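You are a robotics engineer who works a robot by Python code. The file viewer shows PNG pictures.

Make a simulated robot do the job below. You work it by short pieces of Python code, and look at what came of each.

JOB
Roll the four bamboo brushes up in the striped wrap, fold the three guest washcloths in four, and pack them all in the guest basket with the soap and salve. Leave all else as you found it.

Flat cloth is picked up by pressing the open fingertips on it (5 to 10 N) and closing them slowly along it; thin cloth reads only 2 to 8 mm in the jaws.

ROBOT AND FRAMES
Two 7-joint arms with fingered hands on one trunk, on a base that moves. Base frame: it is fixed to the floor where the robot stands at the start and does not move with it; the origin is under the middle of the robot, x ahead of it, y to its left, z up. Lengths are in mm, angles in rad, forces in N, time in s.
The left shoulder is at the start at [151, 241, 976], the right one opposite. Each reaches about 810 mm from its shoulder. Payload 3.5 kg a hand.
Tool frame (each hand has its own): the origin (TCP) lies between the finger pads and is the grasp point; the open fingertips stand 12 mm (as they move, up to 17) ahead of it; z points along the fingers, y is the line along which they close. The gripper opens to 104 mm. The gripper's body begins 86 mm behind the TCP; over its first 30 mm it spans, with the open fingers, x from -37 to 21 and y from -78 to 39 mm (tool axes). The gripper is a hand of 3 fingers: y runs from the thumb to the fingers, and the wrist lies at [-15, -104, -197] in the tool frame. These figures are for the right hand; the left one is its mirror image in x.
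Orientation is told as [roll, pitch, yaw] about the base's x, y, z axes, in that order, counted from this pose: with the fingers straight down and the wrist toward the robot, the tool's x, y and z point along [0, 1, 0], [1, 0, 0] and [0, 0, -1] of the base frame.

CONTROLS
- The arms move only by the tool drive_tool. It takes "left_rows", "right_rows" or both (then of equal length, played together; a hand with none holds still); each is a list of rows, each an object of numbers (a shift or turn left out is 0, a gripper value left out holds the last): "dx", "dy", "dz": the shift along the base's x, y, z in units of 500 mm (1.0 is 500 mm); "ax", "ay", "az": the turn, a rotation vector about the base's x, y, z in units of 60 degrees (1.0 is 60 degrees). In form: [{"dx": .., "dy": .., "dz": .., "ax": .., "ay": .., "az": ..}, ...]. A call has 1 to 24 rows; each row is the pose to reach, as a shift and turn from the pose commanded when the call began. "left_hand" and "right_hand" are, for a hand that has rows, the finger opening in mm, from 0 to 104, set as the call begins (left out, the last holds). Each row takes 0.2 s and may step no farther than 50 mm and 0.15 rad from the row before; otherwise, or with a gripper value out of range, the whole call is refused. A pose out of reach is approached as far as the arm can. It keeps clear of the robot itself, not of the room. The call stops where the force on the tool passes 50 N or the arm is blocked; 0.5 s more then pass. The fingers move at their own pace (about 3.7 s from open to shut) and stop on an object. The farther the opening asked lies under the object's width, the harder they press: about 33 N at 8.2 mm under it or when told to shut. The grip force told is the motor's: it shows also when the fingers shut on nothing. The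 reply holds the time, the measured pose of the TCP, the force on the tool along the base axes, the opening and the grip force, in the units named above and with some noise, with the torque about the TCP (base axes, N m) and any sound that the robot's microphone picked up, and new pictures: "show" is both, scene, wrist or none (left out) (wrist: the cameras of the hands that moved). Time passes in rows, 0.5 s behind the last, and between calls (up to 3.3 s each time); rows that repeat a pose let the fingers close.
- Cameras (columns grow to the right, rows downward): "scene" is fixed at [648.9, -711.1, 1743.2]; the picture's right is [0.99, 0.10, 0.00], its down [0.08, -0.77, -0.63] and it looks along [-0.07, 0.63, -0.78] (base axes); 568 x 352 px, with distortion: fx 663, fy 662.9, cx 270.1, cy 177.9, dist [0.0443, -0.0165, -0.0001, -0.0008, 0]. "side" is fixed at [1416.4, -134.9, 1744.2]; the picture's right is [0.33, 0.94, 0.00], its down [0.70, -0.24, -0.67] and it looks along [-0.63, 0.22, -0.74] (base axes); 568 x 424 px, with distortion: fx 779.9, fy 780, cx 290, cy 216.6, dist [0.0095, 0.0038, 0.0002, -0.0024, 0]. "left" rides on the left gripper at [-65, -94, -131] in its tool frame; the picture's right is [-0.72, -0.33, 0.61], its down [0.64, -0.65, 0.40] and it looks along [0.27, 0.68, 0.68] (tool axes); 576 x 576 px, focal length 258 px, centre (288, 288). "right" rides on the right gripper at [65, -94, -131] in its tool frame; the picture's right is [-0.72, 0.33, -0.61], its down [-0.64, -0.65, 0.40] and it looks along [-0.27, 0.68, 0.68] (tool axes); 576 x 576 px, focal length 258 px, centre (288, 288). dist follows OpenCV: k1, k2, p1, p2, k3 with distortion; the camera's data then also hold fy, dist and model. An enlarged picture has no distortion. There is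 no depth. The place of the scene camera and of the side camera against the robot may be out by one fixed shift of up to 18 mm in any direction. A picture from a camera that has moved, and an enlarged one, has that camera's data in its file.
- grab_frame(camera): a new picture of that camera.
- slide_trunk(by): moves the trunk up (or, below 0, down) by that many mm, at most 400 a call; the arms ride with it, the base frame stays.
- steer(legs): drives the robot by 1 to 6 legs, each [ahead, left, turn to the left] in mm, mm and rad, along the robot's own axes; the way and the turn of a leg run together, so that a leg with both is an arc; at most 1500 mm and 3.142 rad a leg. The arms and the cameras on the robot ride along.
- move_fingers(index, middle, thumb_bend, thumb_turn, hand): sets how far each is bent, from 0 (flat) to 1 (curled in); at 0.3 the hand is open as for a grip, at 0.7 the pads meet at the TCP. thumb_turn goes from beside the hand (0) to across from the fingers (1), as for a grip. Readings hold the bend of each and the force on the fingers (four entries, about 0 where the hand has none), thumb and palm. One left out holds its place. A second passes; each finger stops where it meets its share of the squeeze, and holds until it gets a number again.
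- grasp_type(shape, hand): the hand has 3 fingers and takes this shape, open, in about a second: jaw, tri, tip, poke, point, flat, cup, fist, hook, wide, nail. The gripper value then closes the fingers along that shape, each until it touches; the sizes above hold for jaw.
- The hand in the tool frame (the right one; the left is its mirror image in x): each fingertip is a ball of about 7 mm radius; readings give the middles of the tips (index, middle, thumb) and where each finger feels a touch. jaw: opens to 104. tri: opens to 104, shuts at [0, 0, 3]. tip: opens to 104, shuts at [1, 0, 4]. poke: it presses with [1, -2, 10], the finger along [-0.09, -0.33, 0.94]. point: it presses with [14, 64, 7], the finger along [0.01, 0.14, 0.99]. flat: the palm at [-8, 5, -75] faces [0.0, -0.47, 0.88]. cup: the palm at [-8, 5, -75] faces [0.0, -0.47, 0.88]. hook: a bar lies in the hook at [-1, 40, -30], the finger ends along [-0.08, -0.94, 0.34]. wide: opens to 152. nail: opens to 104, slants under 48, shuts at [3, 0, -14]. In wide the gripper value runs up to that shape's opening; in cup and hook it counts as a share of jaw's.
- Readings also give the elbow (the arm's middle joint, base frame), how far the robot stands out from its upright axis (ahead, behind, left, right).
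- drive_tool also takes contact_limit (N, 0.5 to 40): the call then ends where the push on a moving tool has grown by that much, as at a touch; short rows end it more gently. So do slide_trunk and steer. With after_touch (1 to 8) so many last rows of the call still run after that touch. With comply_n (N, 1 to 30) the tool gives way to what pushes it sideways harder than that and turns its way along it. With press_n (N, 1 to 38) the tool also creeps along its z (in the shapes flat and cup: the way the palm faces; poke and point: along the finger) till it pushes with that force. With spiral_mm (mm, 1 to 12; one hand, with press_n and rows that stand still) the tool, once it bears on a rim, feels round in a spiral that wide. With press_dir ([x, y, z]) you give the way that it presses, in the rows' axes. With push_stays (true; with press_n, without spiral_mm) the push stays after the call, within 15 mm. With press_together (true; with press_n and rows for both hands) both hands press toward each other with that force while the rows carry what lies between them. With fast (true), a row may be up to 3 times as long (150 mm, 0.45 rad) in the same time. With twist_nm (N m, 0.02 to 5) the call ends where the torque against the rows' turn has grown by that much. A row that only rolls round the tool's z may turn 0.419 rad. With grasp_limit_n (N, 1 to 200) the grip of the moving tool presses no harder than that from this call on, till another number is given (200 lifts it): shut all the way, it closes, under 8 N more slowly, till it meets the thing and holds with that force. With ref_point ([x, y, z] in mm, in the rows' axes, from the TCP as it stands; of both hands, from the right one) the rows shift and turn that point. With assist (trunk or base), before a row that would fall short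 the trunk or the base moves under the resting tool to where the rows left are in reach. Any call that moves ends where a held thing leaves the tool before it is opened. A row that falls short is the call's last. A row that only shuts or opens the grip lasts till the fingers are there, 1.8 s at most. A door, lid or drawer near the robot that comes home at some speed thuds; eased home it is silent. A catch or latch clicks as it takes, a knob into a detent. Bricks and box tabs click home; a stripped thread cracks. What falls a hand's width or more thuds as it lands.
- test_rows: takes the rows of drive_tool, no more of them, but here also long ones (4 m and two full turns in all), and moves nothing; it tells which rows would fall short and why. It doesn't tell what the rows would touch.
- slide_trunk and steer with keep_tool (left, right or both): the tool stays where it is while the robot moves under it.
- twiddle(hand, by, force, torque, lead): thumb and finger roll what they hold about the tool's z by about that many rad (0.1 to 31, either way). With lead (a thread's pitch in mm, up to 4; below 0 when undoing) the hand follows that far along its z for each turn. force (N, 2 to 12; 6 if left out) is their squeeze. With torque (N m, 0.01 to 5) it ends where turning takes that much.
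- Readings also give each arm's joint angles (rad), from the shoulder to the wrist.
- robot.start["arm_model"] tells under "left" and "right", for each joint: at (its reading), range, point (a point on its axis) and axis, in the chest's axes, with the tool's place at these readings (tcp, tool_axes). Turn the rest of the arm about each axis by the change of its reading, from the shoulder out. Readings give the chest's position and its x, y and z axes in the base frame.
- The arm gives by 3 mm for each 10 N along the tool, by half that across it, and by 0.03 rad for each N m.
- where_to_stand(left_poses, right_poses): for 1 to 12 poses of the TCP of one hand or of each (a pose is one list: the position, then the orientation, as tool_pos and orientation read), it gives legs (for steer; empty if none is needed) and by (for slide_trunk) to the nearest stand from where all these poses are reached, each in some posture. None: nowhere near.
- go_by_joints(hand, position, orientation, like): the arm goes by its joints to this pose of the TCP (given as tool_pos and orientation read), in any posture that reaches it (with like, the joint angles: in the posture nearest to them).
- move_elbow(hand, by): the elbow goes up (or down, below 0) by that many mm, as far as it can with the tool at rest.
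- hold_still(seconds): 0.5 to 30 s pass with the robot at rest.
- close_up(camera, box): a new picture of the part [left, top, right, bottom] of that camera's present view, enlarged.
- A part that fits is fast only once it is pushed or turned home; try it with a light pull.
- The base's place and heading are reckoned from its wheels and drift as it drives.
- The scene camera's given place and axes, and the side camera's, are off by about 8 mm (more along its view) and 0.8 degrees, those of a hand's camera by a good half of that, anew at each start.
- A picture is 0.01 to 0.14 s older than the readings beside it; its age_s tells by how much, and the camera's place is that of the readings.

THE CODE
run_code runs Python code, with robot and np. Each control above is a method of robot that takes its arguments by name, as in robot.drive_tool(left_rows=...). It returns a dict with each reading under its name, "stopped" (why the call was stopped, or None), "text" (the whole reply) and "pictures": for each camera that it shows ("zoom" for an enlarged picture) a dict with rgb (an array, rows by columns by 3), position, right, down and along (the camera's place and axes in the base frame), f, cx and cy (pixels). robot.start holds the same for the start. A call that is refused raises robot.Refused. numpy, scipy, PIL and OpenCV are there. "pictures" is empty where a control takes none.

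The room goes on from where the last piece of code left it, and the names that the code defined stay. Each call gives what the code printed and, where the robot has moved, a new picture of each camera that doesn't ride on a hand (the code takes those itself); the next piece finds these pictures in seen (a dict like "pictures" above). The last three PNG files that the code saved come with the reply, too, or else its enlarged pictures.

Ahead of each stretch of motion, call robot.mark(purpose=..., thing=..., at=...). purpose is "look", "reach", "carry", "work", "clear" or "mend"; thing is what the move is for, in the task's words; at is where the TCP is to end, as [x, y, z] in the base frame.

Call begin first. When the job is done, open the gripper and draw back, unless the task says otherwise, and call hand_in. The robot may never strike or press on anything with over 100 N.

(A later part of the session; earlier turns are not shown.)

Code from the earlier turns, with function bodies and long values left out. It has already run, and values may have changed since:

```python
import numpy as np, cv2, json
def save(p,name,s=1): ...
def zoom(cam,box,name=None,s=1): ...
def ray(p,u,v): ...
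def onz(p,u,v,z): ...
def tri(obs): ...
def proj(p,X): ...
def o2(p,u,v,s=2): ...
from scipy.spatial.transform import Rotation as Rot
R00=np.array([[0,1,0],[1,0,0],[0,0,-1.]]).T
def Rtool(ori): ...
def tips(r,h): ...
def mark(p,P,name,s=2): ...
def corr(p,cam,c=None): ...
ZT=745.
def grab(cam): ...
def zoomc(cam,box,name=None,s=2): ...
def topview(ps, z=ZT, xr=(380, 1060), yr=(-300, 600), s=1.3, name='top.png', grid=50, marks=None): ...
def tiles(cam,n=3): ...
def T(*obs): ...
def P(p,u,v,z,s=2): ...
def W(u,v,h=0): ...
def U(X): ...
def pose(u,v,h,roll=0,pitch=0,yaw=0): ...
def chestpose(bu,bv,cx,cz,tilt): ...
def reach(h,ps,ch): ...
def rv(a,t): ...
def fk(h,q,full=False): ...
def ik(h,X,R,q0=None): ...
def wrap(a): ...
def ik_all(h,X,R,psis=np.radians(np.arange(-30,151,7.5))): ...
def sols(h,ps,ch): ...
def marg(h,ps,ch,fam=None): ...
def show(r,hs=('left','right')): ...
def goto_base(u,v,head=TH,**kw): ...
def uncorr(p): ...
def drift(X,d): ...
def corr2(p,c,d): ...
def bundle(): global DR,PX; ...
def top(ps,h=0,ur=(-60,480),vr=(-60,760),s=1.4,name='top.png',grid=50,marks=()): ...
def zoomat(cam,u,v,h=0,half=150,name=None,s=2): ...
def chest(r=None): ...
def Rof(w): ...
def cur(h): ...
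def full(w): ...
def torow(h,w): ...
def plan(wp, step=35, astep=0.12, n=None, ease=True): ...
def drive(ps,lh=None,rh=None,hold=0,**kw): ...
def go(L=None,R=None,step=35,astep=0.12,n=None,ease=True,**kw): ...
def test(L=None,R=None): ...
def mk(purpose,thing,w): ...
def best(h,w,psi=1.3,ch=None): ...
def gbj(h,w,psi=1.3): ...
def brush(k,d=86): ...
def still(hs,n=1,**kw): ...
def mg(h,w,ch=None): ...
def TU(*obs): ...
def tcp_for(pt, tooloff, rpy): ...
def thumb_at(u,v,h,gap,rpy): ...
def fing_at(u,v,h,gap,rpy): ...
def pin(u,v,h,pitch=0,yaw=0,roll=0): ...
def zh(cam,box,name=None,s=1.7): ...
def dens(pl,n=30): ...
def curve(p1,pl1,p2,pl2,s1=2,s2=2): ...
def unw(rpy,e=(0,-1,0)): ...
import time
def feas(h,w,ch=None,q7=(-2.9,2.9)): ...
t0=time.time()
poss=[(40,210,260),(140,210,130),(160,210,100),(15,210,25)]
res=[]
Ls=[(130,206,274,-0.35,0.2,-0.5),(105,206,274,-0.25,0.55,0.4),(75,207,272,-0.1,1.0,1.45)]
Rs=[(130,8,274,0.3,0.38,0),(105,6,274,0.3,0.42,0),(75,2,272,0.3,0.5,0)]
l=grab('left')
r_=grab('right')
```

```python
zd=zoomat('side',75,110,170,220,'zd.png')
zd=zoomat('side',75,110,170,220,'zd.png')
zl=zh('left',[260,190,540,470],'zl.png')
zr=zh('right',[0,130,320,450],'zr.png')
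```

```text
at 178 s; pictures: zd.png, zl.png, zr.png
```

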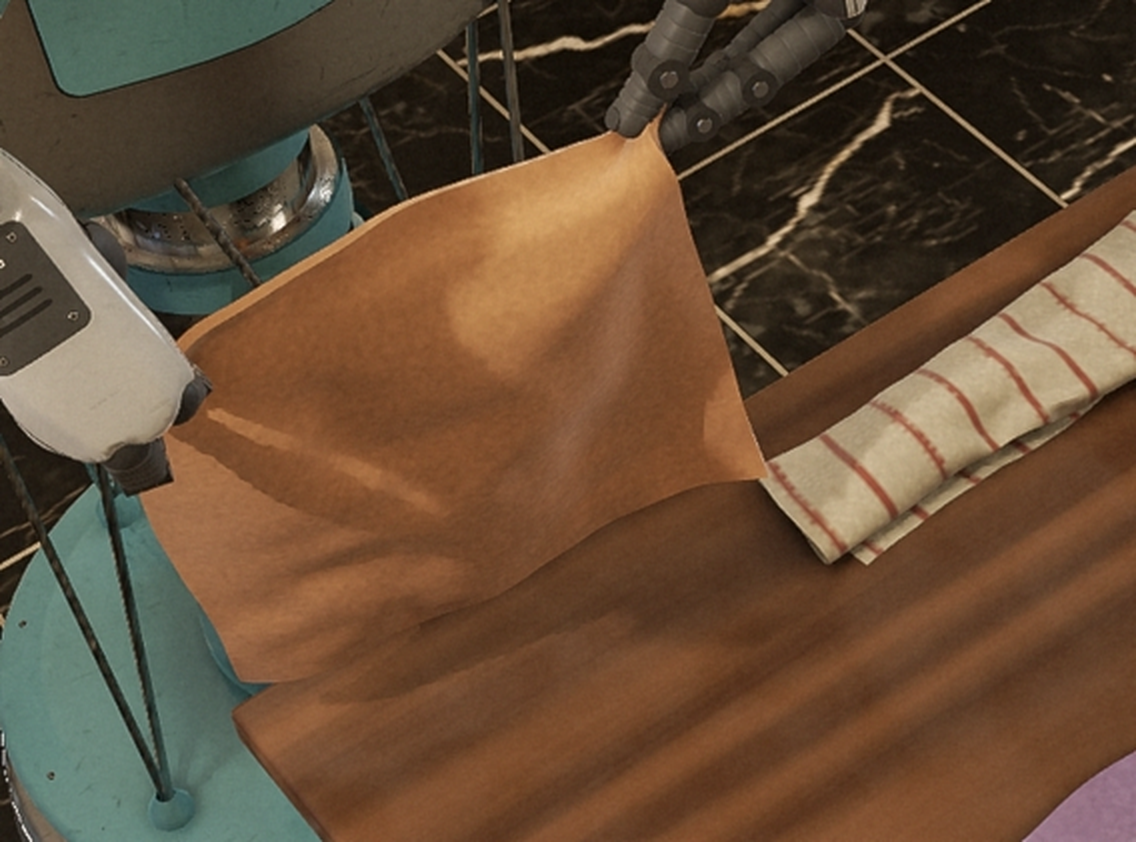

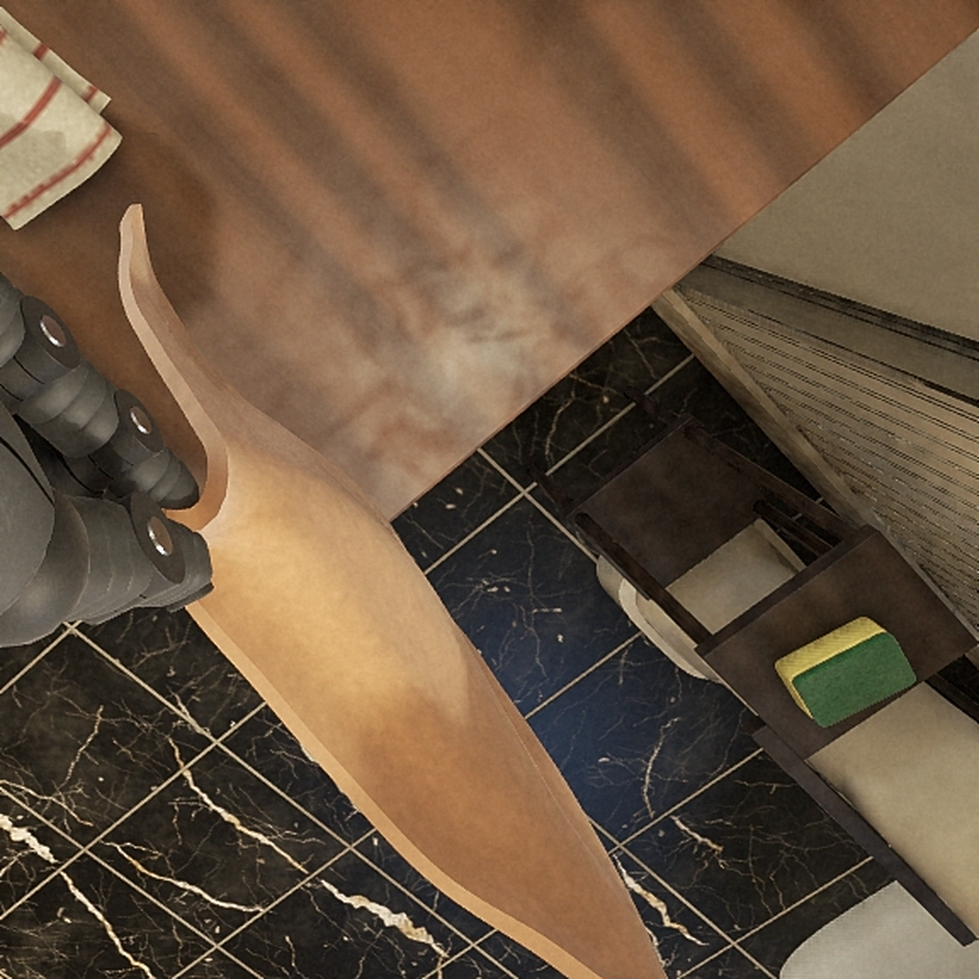

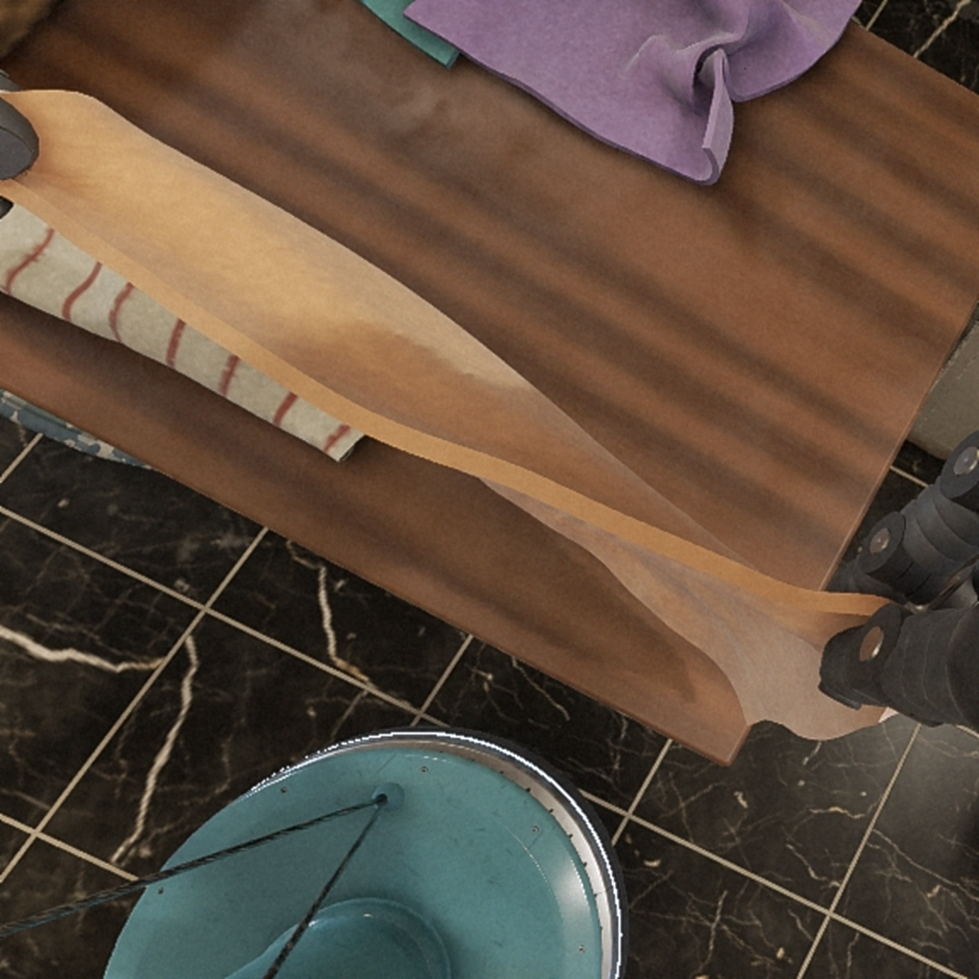

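```python
print('D',TU((zd,765,478,2),(zl,135,207,1.7)))
print('B',TU((zd,243,682,2),(zr,750,724,1.7)))
print(curve(zd,[(765,478),(745,410),(715,300),(682,185)],zl,[(135,207),(126,250),(128,300),(160,360),(200,420),(218,465),(205,515)],2,1.7))
for u,h in [(-20,262),(-40,262),(-40,220),(-20,200),(20,190)]:
  print(u,h,[ (p,(lambda f:f and f[0])(feas('right',(u,2,h,0.3,p,0)))) for p in (0.4,0.6,0.8)],[(ro,(lambda f:f and (f[0],f[1]))(feas('left',(u,208,h,ro,1.0,1.35)))) for ro in (-0.1,0.1,0.3)])
```

```text
D (array([ 97.4, 223.7,  70.5]), [0.4, 0.4])
B (array([27.6,  5. , 44.9]), [0.7, 0.7])
[[ 97.  223.6  70.3   0.3]
 [ 89.8 221.9 109.1   0.1]
 [ 85.1 216.9 175.3   0.2]
 [ 92.2 204.8 251.6   0.1]]
-20 262 [(0.4, 0.16), (0.6, 0.32), (0.8, 0.48)] [(-0.1, (0.28, 135)), (0.1, (0.43, 120)), (0.3, (0.6, 105))]
-40 262 [(0.4, 0.08), (0.6, 0.24), (0.8, 0.4)] [(-0.1, (0.2, 135)), (0.1, (0.36, 112)), (0.3, (0.52, 105))]
-40 220 [(0.4, 0.05), (0.6, 0.21), (0.8, 0.37)] [(-0.1, (0.18, 142)), (0.1, (0.33, 120)), (0.3, (0.5, 98))]
-20 200 [(0.4, 0.12), (0.6, 0.28), (0.8, 0.45)] [(-0.1, (0.16, 135)), (0.1, (0.41, 120)), (0.3, (0.58, 105))]
20 190 [(0.4, 0.27), (0.6, 0.45), (0.8, 0.63)] [(-0.1, (0.27, 128)), (0.1, (0.53, 112)), (0.3, (0.74, 105))]
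at 178 s; pictures: none, as the robot has not moved
```

```python
uh=[(5,262),(-30,225),(-25,192),(30,160),(110,122),(172,98)]
lr=[(0.1,1.0,1.4),(0.2,1.0,1.35),(0.2,1.0,1.35),(0.1,1.0,1.35),(0,1.0,1.35),(-0.1,1.0,1.35)]
rp=[0.65,0.75,0.75,0.6,0.4,0.25]
Ls=[(u,v,h)+o for (u,h),o,v in zip(uh,lr,(202,198,197,197,197,197))]
Rs=[(u,v,h,0.3,p,0) for (u,h),p,v in zip(uh,rp,(-6,-11,-12,-12,-12,-12))]
test(L=Ls,R=Rs)
mk('work','orange guest washcloth',Rs[-1][:3])
r=go(L=Ls,R=Rs,step=[24,18,16,20,22,20])
l=grab('left');r_=grab('right')
save(l,'l.png',1.6);save(r_,'r.png',1.6)
zs=zoomat('scene',70,110,20,190,'zs.png')
```

```text
every row is in reach
left fingertips at the last pose, as now bent (base frame): [[717.0, 10.0, 839.0], [701.0, 4.0, 841.0], [714.0, 2.0, 849.0]]
right fingertips at the last pose, as now bent (base frame): [[786.0, -176.0, 841.0], [788.0, -196.0, 836.0], [777.0, -186.0, 842.0]]
t 182.3 stopped: None 
  left uvh [171.9 196.7  97.7] rpy [-0.1   1.    1.35] F [-3.5  2.8  0.6] gap 0.0 grip 19.8 q [ 1.66  0.36 -1.78  1.3   1.8  -1.03  2.26] elb [-20. 511. 361.]
  right uvh [171.8 -12.   98.1] rpy [ 0.3   0.25 -0.  ] F [ 0.2  0.9 -0.4] gap 0.0 grip 20.0 q [ 1.4   0.85 -1.36  1.65  1.21 -1.06  0.95] elb [-100. -260.  322.]
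   ["left joints allow a turn about the tool's z of: [2.967, -0.698]", "right joints allow a turn about the tool's z of: [1.92, -1.571]"]
at 182 s; pictures: scene, side, l.png, r.png, zs.png
```

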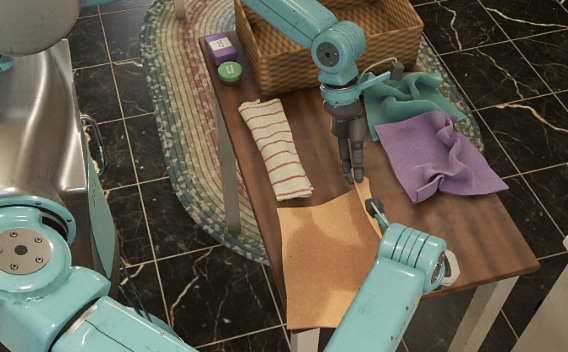

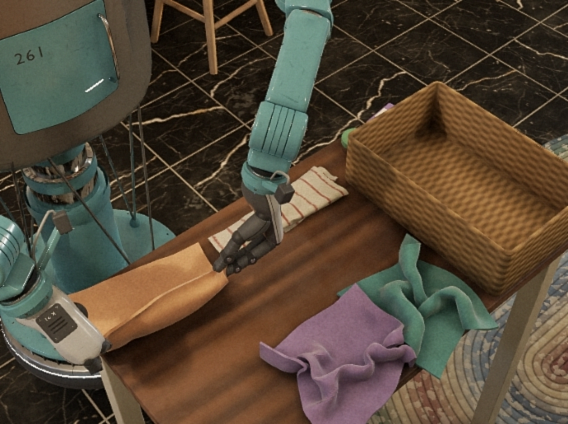

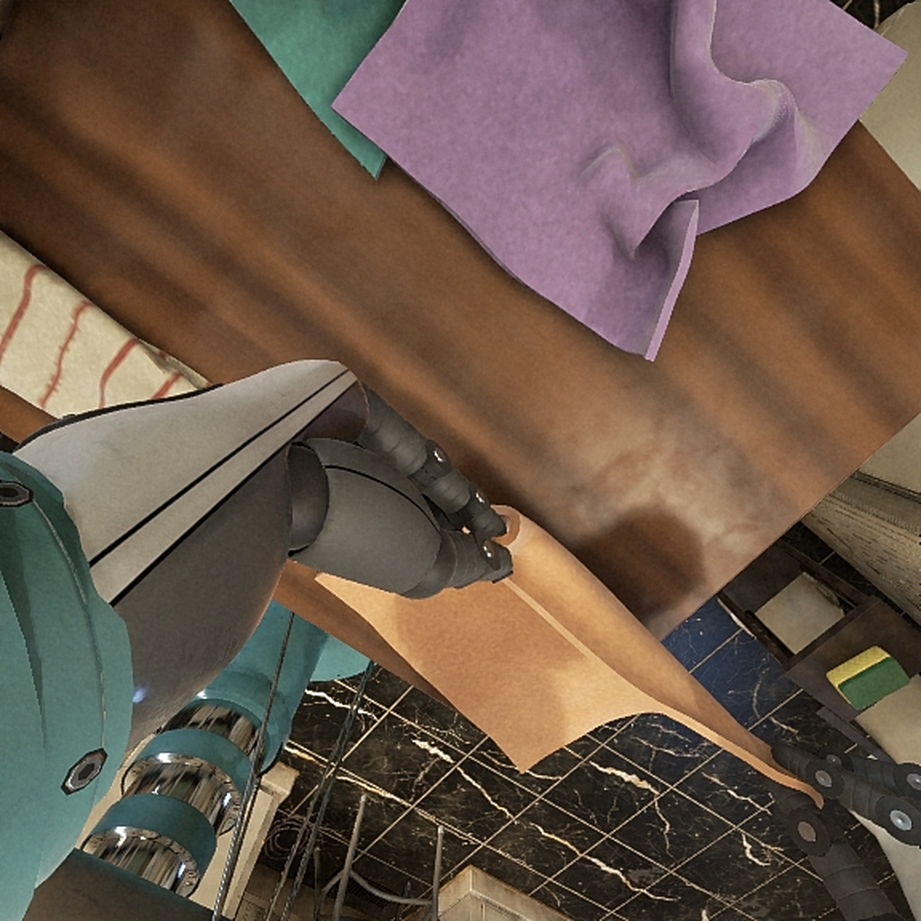

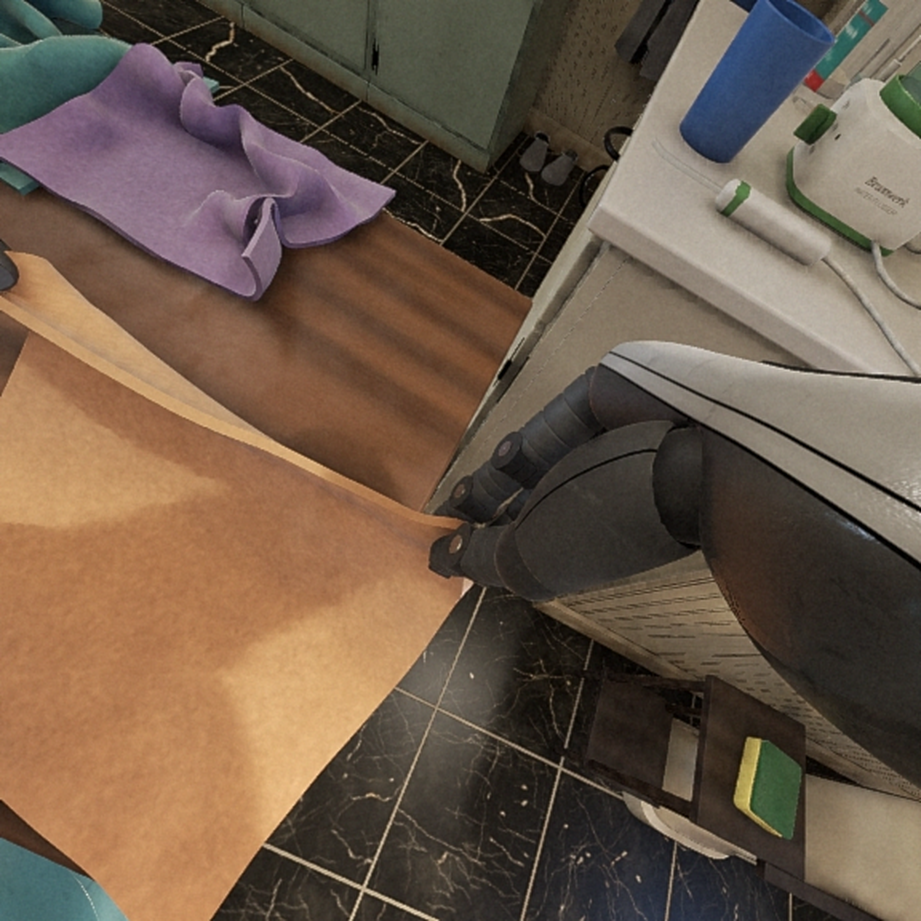

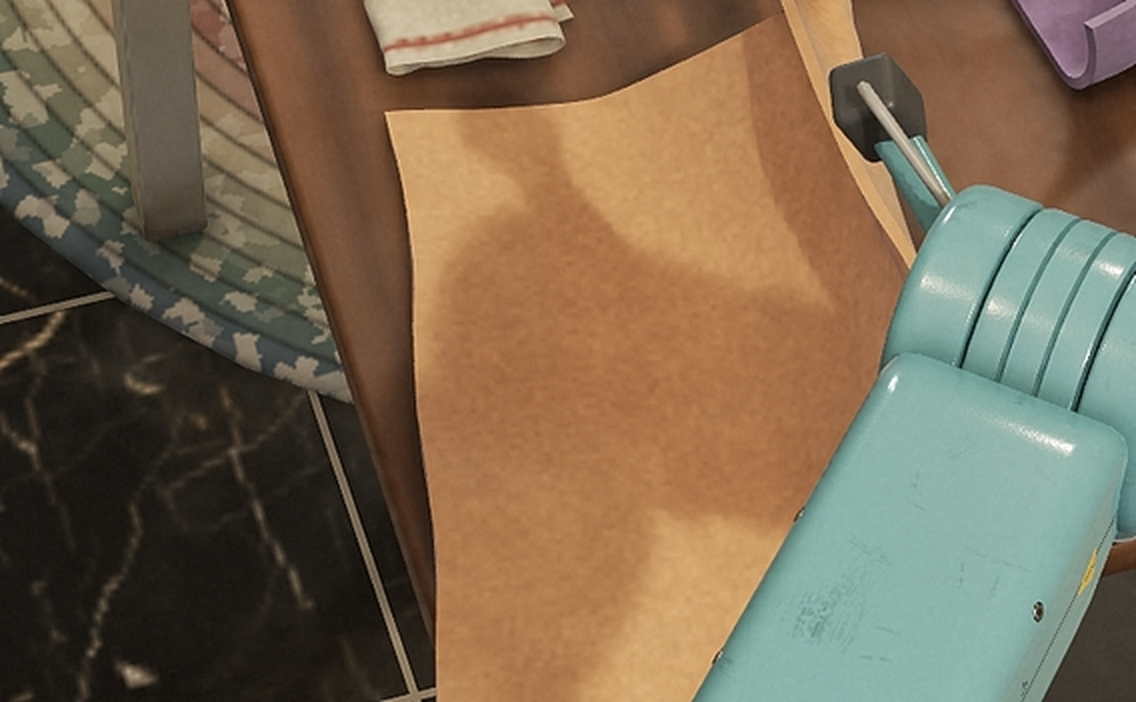

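```python
s=seen['scene']
print('D',U(P(zs,386,113,ZT+4,2)),TU((zs,386,113,2),(l,316,576,1.6)))
print('B',TU((s,287,329,1),(l,525,772,1.6)))
for q in [(415,380),(436,640),(590,100)]: print(U(P(zs,*q,ZT+4,2)).round(1))
zl=zh('left',[250,280,400,430],'zl.png')
zl2=zh('left',[440,420,560,540],'zl2.png')
zd=zoomat('side',172,100,80,150,'zd.png')
```

```text
D [ 39.73 233.49   4.  ] (array([ 40.5, 233.8,   2.3]), [0.9, 0.9])
B (array([ 4.5,  8. , 13.5]), [1.7, 1.7])
[ 19.2 123.3   4. ]
[-0.8 28.3  4. ]
[112.1 219.    4. ]
at 182 s; pictures: zl.png, zl2.png, zd.png
```

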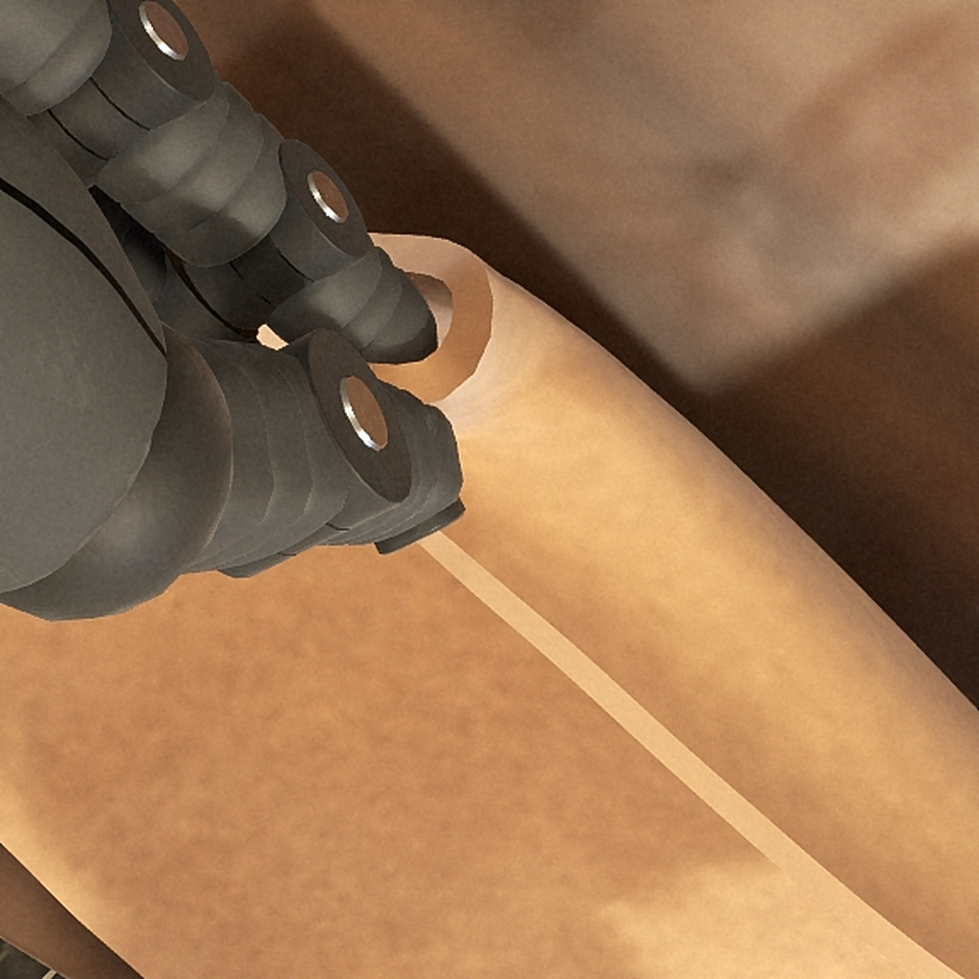

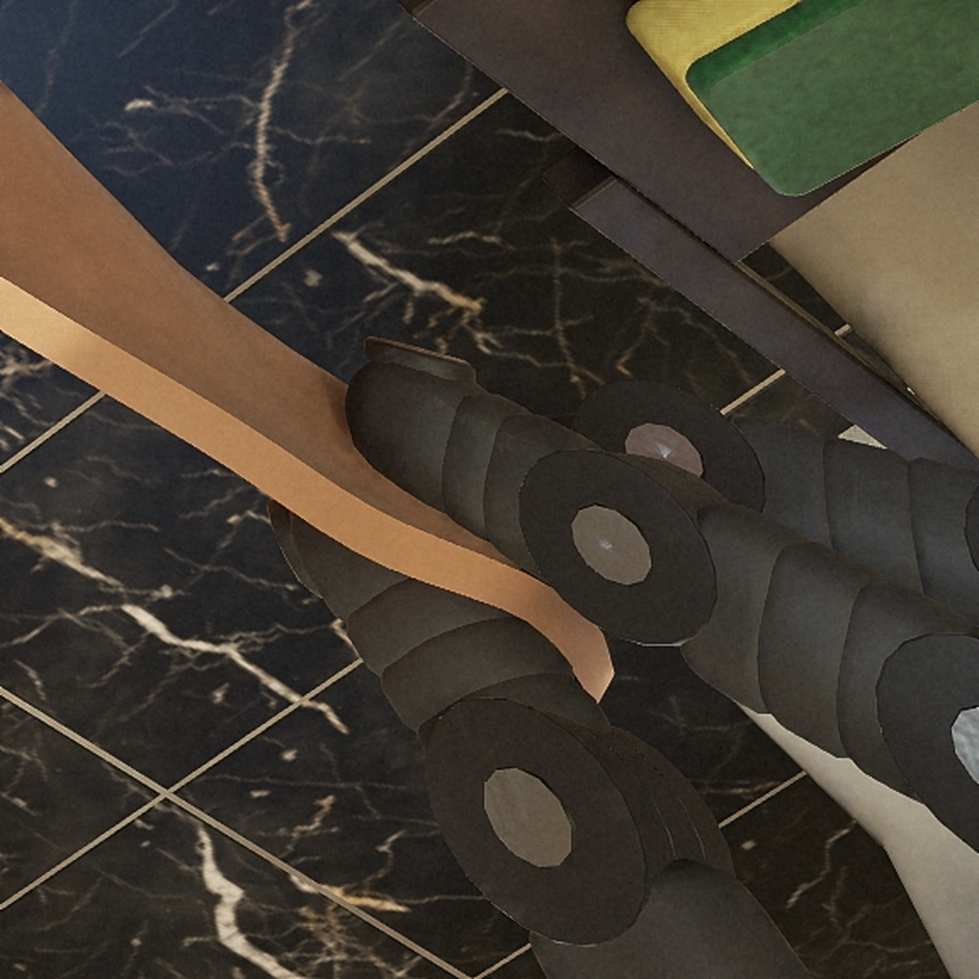

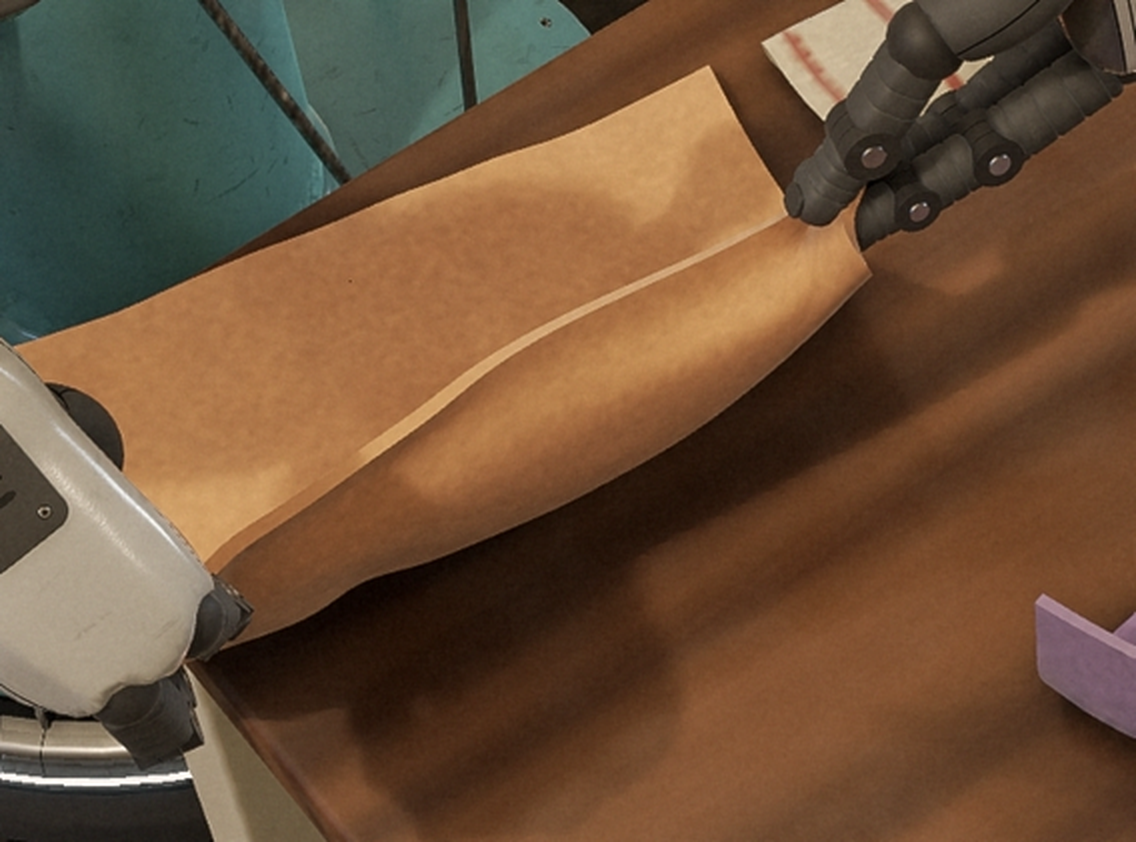

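```python
mk('work','orange guest washcloth',(210,-36,94))
r=go(L=[(176,170,94,-0.1,1.0,1.35)],R=[(210,-36,94,0.3,0.15,0)],step=12)
l=grab('left');save(l,'l.png',1.6)
zs=zoomat('scene',70,90,20,200,'zs.png')
zd=zoomat('side',120,90,40,170,'zd.png')
```

```text
t 184.5 stopped: None 
  left uvh [176.1 170.9  94.2] rpy [-0.1   1.    1.35] F [-2.7  1.4  0.6] gap 0.0 grip 19.8 q [ 1.65  0.28 -1.77  1.22  1.79 -1.04  2.28] elb [-14. 486. 357.]
  right uvh [209.6 -36.3  94.3] rpy [0.3  0.15 0.  ] F [-0.9  1.8 -0.9] gap 0.0 grip 19.8 q [ 1.4   0.85 -1.38  1.54  1.2  -0.93  0.85] elb [-100. -260.  322.]
   ["left joints allow a turn about the tool's z of: [2.793, -0.698]", "right joints allow a turn about the tool's z of: [1.92, -1.396]"]
at 184 s; pictures: scene, side, l.png, zs.png, zd.png
```

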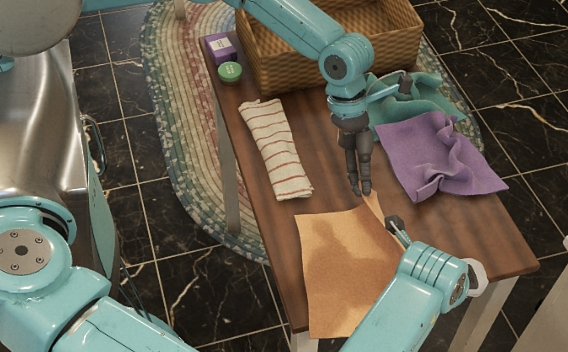

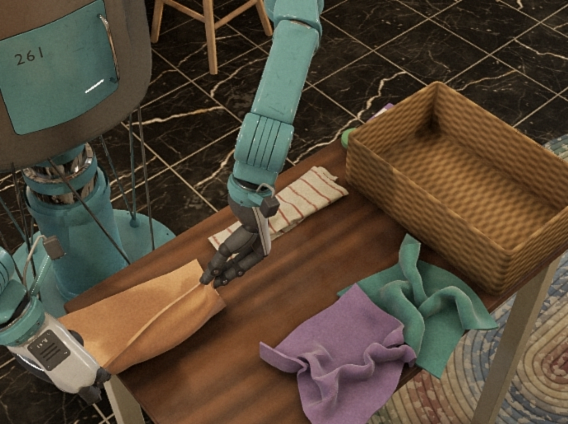

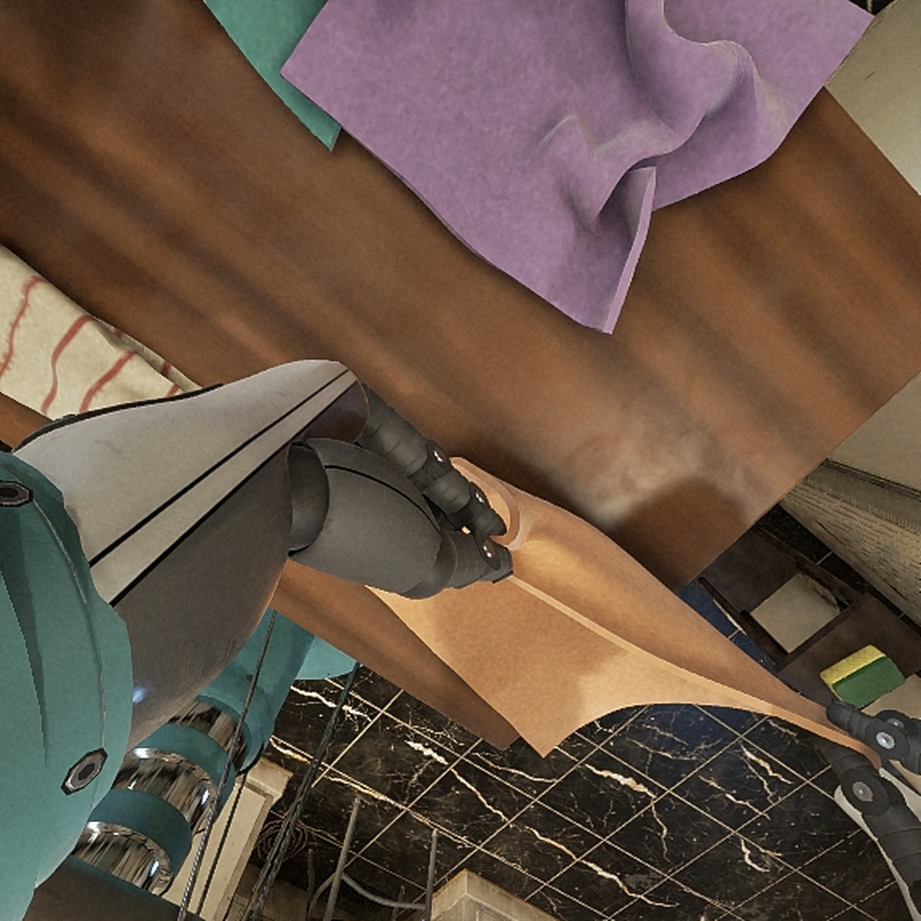

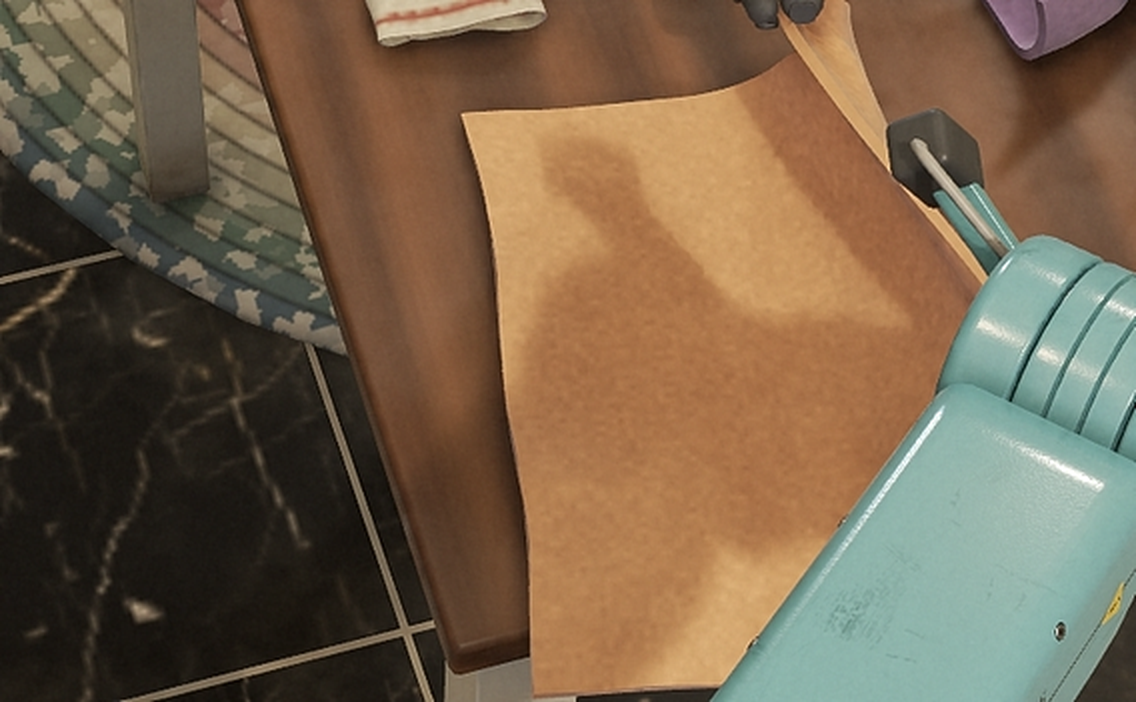

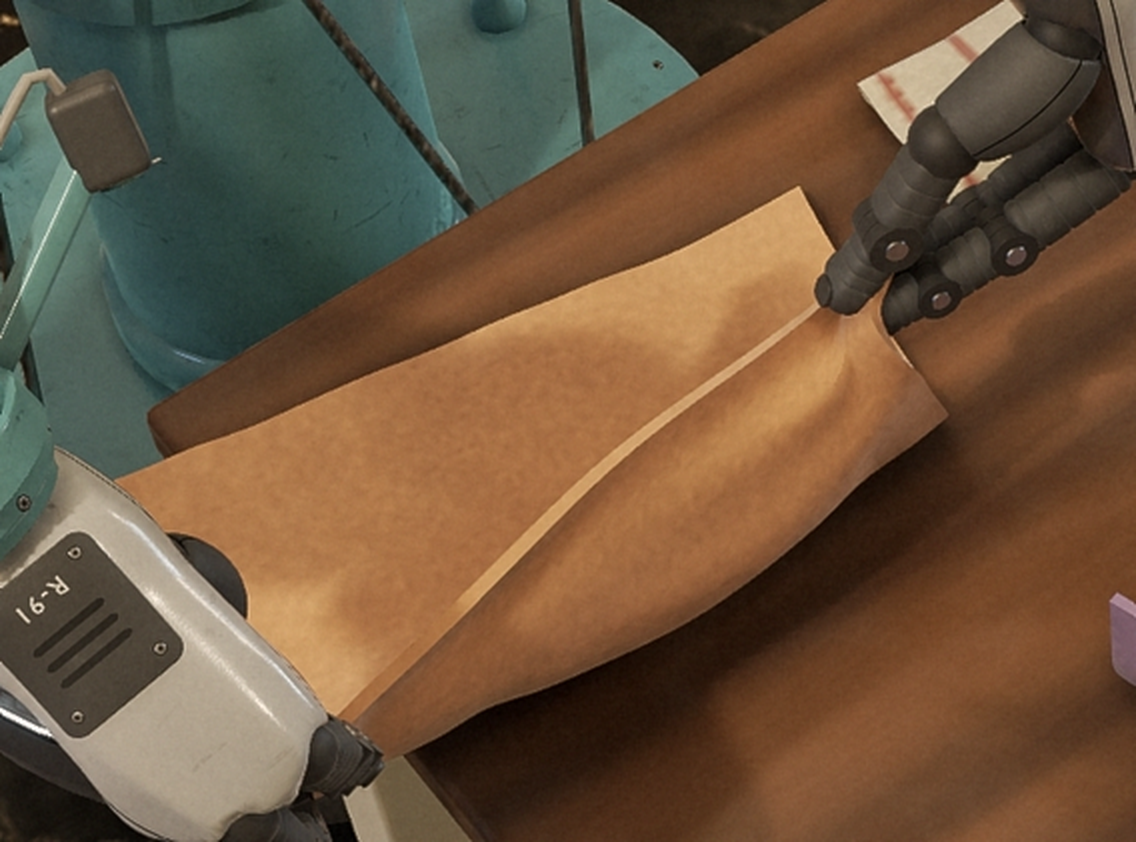

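```python
D=TU((zs,462,114,2),(zd,799,186,2))[0]; B=TU((zs,534,696,2),(l,543,756,1.6))[0]; print(D,B,U(P(zs,534,696,ZT+3,2)))
B=U(P(zs,534,696,ZT+3,2))
ee=(D-B)[:2]; print(np.linalg.norm(ee)); ee/=np.linalg.norm(ee); ei=np.array([ee[1],-ee[0]]); ya=np.arctan2(ei[1],ei[0]); print(ee,ya)
tl=D[:2]-11*ee+11*ei; tr=B[:2]+16*ee+16*ei; print(tl,tr,np.linalg.norm(tl-tr))
def LR(sl,sr,h,pl,pr,dl=0):
    a=tl+sl*ei-dl*ee; b=tr+sr*ei
    return pin(a[0],a[1],h+2,pl,1.35+ya*0.6,-0.1),pin(b[0],b[1],h,pr,ya,0.3)
w=[LR(102,125,98,1.0,0.1,5),LR(85,88,86,1.0,-0.05,2),LR(50,50,60,1.0,-0.3,1),LR(20,20,36,0.95,-0.55,1),LR(3,3,25,0.9,-0.7,1)]
Ls=[x[0] for x in w];Rs=[x[1] for x in w]
print(np.round(Ls,1),np.round(Rs,1)); print([np.linalg.norm(a[:3]-b[:3]).round(0) for a,b in w], np.linalg.norm(cur('left')[:3]-cur('right')[:3]))
print([(lambda f:f and f[0])(feas('left',x)) for x in Ls],[(lambda f:f and f[0])(feas('right',x)) for x in Rs])
test(L=Ls,R=Rs)
```

```text
[ 65.8 209.8   6. ] [ 22.8 -22.3   1.9] [ 22.17 -22.47   3.  ]
236.336772655049
[0.18 0.98] -0.18566611827848808
[ 74.58 196.96] [40.85 -9.7 ] 209.3964765358569
[[175.  177.5 100.5  -0.1   1.    1.2]
 [158.8 183.6  88.5  -0.1   1.    1.2]
 [124.6 191.1  62.5  -0.1   1.    1.2]
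 [ 95.1 196.6  38.7  -0.1   1.    1.2]
 [ 78.4 199.7  27.9  -0.1   0.9   1.2]] [[165.8 -34.4 101.6   0.3   0.1  -0.2]
 [128.9 -27.4  89.9   0.3  -0.   -0.2]
 [ 90.5 -20.2  64.2   0.3  -0.3  -0.2]
 [ 60.  -14.5  40.3   0.3  -0.6  -0.2]
 [ 42.7 -11.2  29.2   0.3  -0.7  -0.2]]
[np.float64(212.0), np.float64(213.0), np.float64(214.0), np.float64(214.0), np.float64(214.0)] 209.90173891609376
[0.69, 0.74, 0.72, 0.64, 0.6] [0.64, 0.41, 0.24, 0.27, 0.35]
every row is in reach
left fingertips at the last pose, as now bent (base frame): [[629.0, -22.0, 769.0], [612.0, -27.0, 771.0], [625.0, -31.0, 778.0]]
right fingertips at the last pose, as now bent (base frame): [[669.0, -222.0, 774.0], [673.0, -241.0, 767.0], [662.0, -229.0, 765.0]]
at 184 s; pictures: scene, side
```

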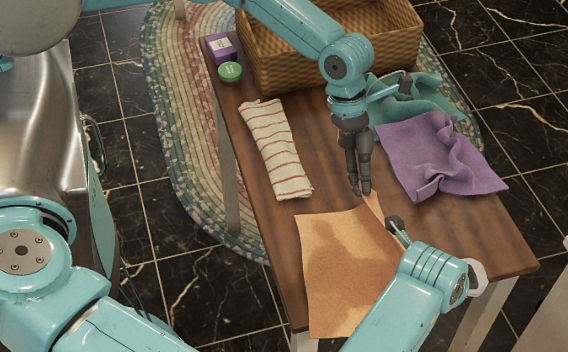

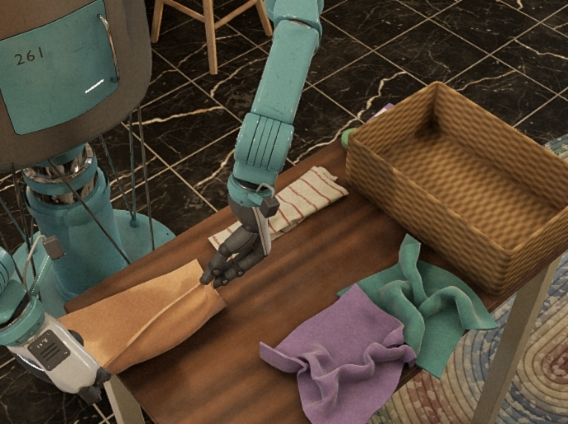

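```python
tl=D[:2]-12.5*ee+11*ei; tr=B[:2]+17.5*ee+16*ei
w=[LR(102,125,98,1.0,0.1,3),LR(85,88,86,1.0,-0.05,1),LR(50,50,60,1.0,-0.3,1),LR(20,20,36,0.92,-0.55,0),LR(3,3,25,0.85,-0.7,0)]
Ls=[x[0] for x in w];Rs=[x[1] for x in w]
mk('work','orange guest washcloth',Rs[-1][:3])
r=go(L=Ls,R=Rs,step=[20,20,20,16,10])
zs=zoomat('scene',90,100,20,200,'zs.png')
zd=zoomat('side',90,95,20,170,'zd.png')
zl=zh('left',[200,220,500,520],'zl.png')
```

```text
t 187.4 stopped: None 
  left uvh [ 78.1 199.5  28.3] rpy [-0.1   0.85  1.24] F [-2.6  0.9  0.6] gap 0.0 grip 19.8 q [ 1.66  0.39 -1.98  1.65  1.49 -0.93  2.58] elb [-23. 519. 355.]
  right uvh [43.6 -9.4 28.8] rpy [ 0.3  -0.7  -0.18] F [0.5 0.5 0.2] gap 0.0 grip 20.2 q [ 0.64  0.99 -1.56  2.15 -0.98 -1.27  2.12] elb [-226. -288.  224.]
   ["left joints allow a turn about the tool's z of: [3.665, -1.745]", "right joints allow a turn about the tool's z of: [2.269, -5.236]"]
at 187 s; pictures: scene, side, zs.png, zd.png, zl.png
```

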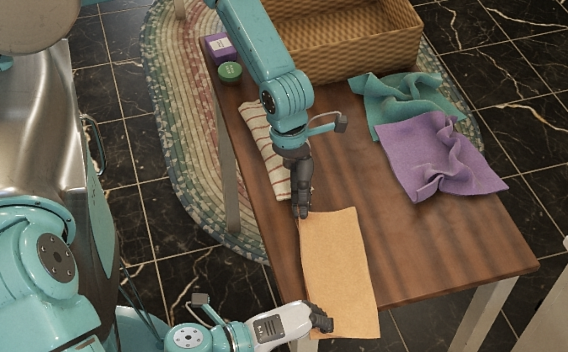

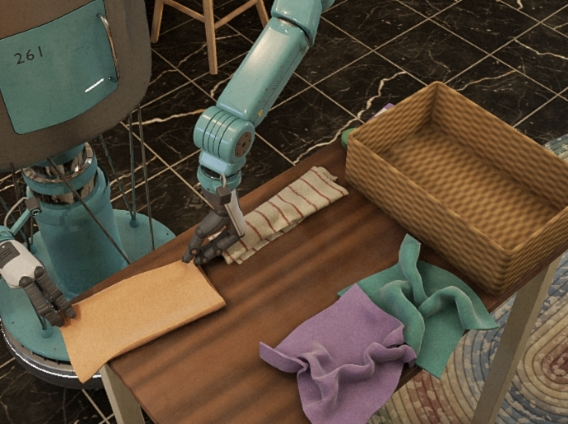

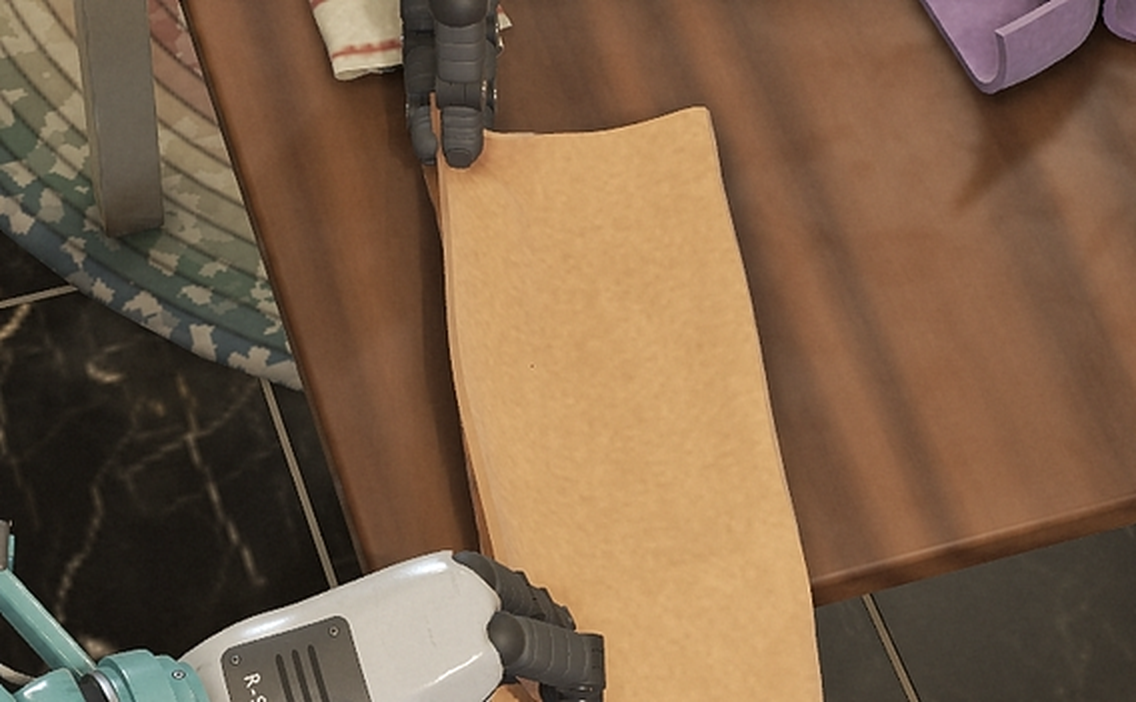

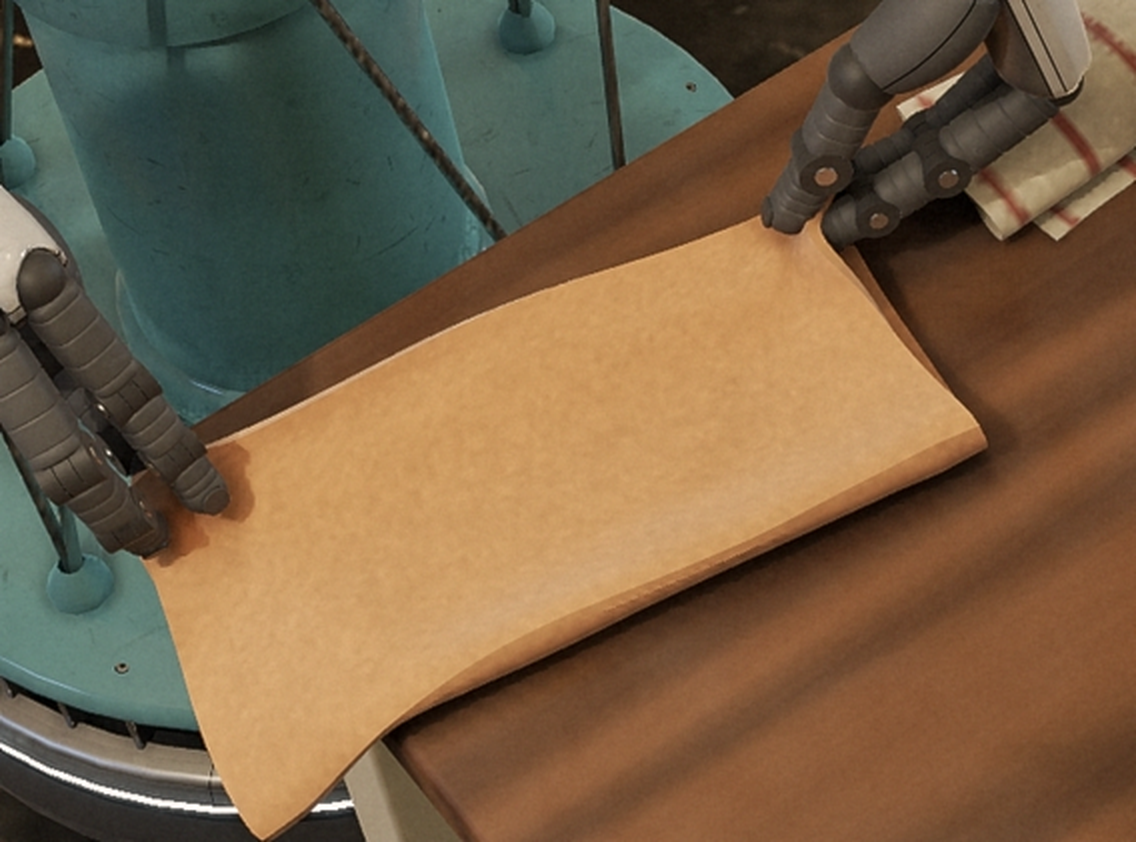

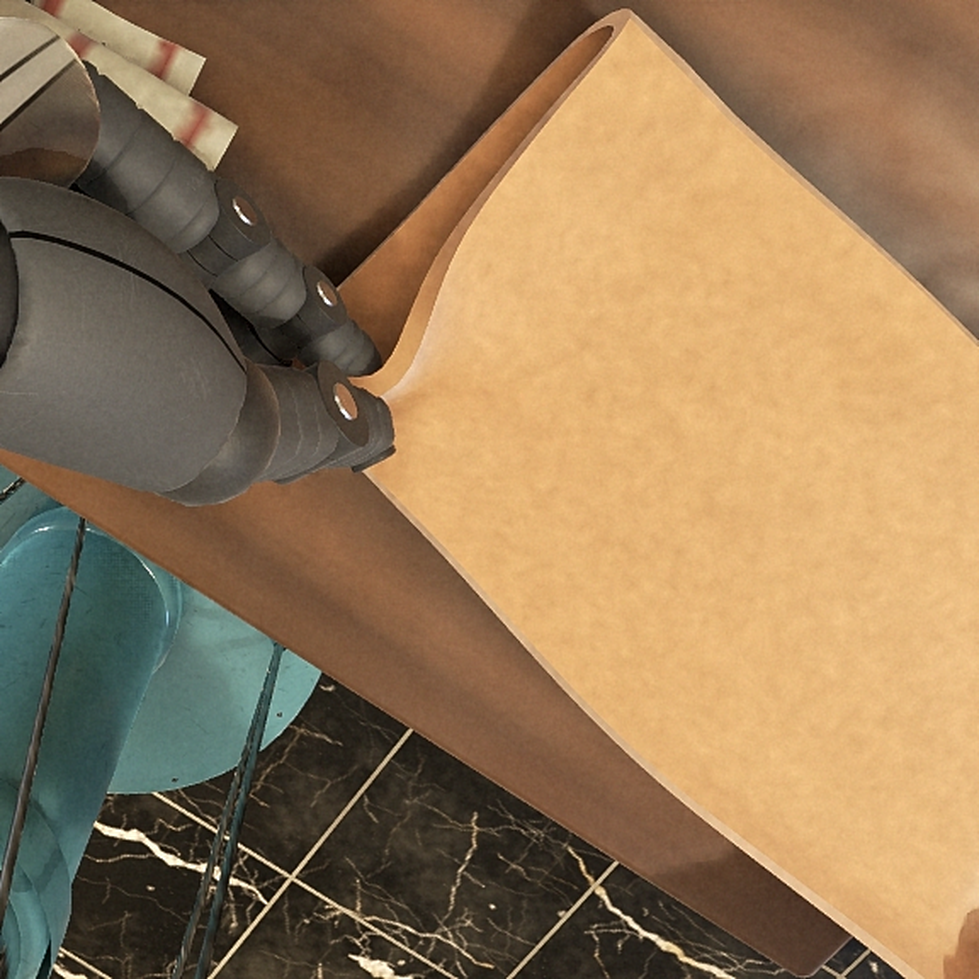

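```python
cl=cur('left');cr=cur('right')
def off(c,d): return np.r_[c[:3]+np.array(d,float),c[3:]]
Lr=[off(cl,d) for d in [(-1,0,1),(-2,1,3),(-2,3,4),(-3,10,5),(-4,20,8),(-5,32,16),(-5,45,35),(-5,58,62),(-5,66,85)]]
Rr=[off(cr,d) for d in [(-1,0,0),(-2,0,1),(-3,0,2),(-9,-1,2),(-18,-4,3),(-29,-10,5),(-38,-24,10),(-42,-42,18),(-42,-55,24)]]
mk('clear','orange guest washcloth',Rr[-1][:3])
r=drive({'left':Lr,'right':Rr},lh=18,rh=18)
zs=zoomat('scene',90,80,20,200,'zs.png')
zd=zoomat('side',90,85,0,180,'zd.png')
zr=zh('right',[60,150,400,490],'zr.png')
```

```text
t 189.8 stopped: None 
  left uvh [ 72.9 265.3 113.1] rpy [-0.1   0.85  1.24] F [-2.9  1.7  1. ] gap 19.8 grip 0.0 q [ 1.84  0.64 -1.94  1.87  1.62 -1.05  2.5 ] elb [-53. 588. 408.]
  right uvh [  1.2 -64.4  52.8] rpy [ 0.3  -0.7  -0.18] F [-0.3 -0.5  0.2] gap 16.6 grip 0.2 q [ 0.59  1.24 -1.62  2.3  -1.09 -1.27  2.25] elb [-260. -328.  279.]
   ["left joints allow a turn about the tool's z of: [6.283, -1.571]", "right joints allow a turn about the tool's z of: [2.094, -1.396]"]
at 190 s; pictures: scene, side, zs.png, zd.png, zr.png
```

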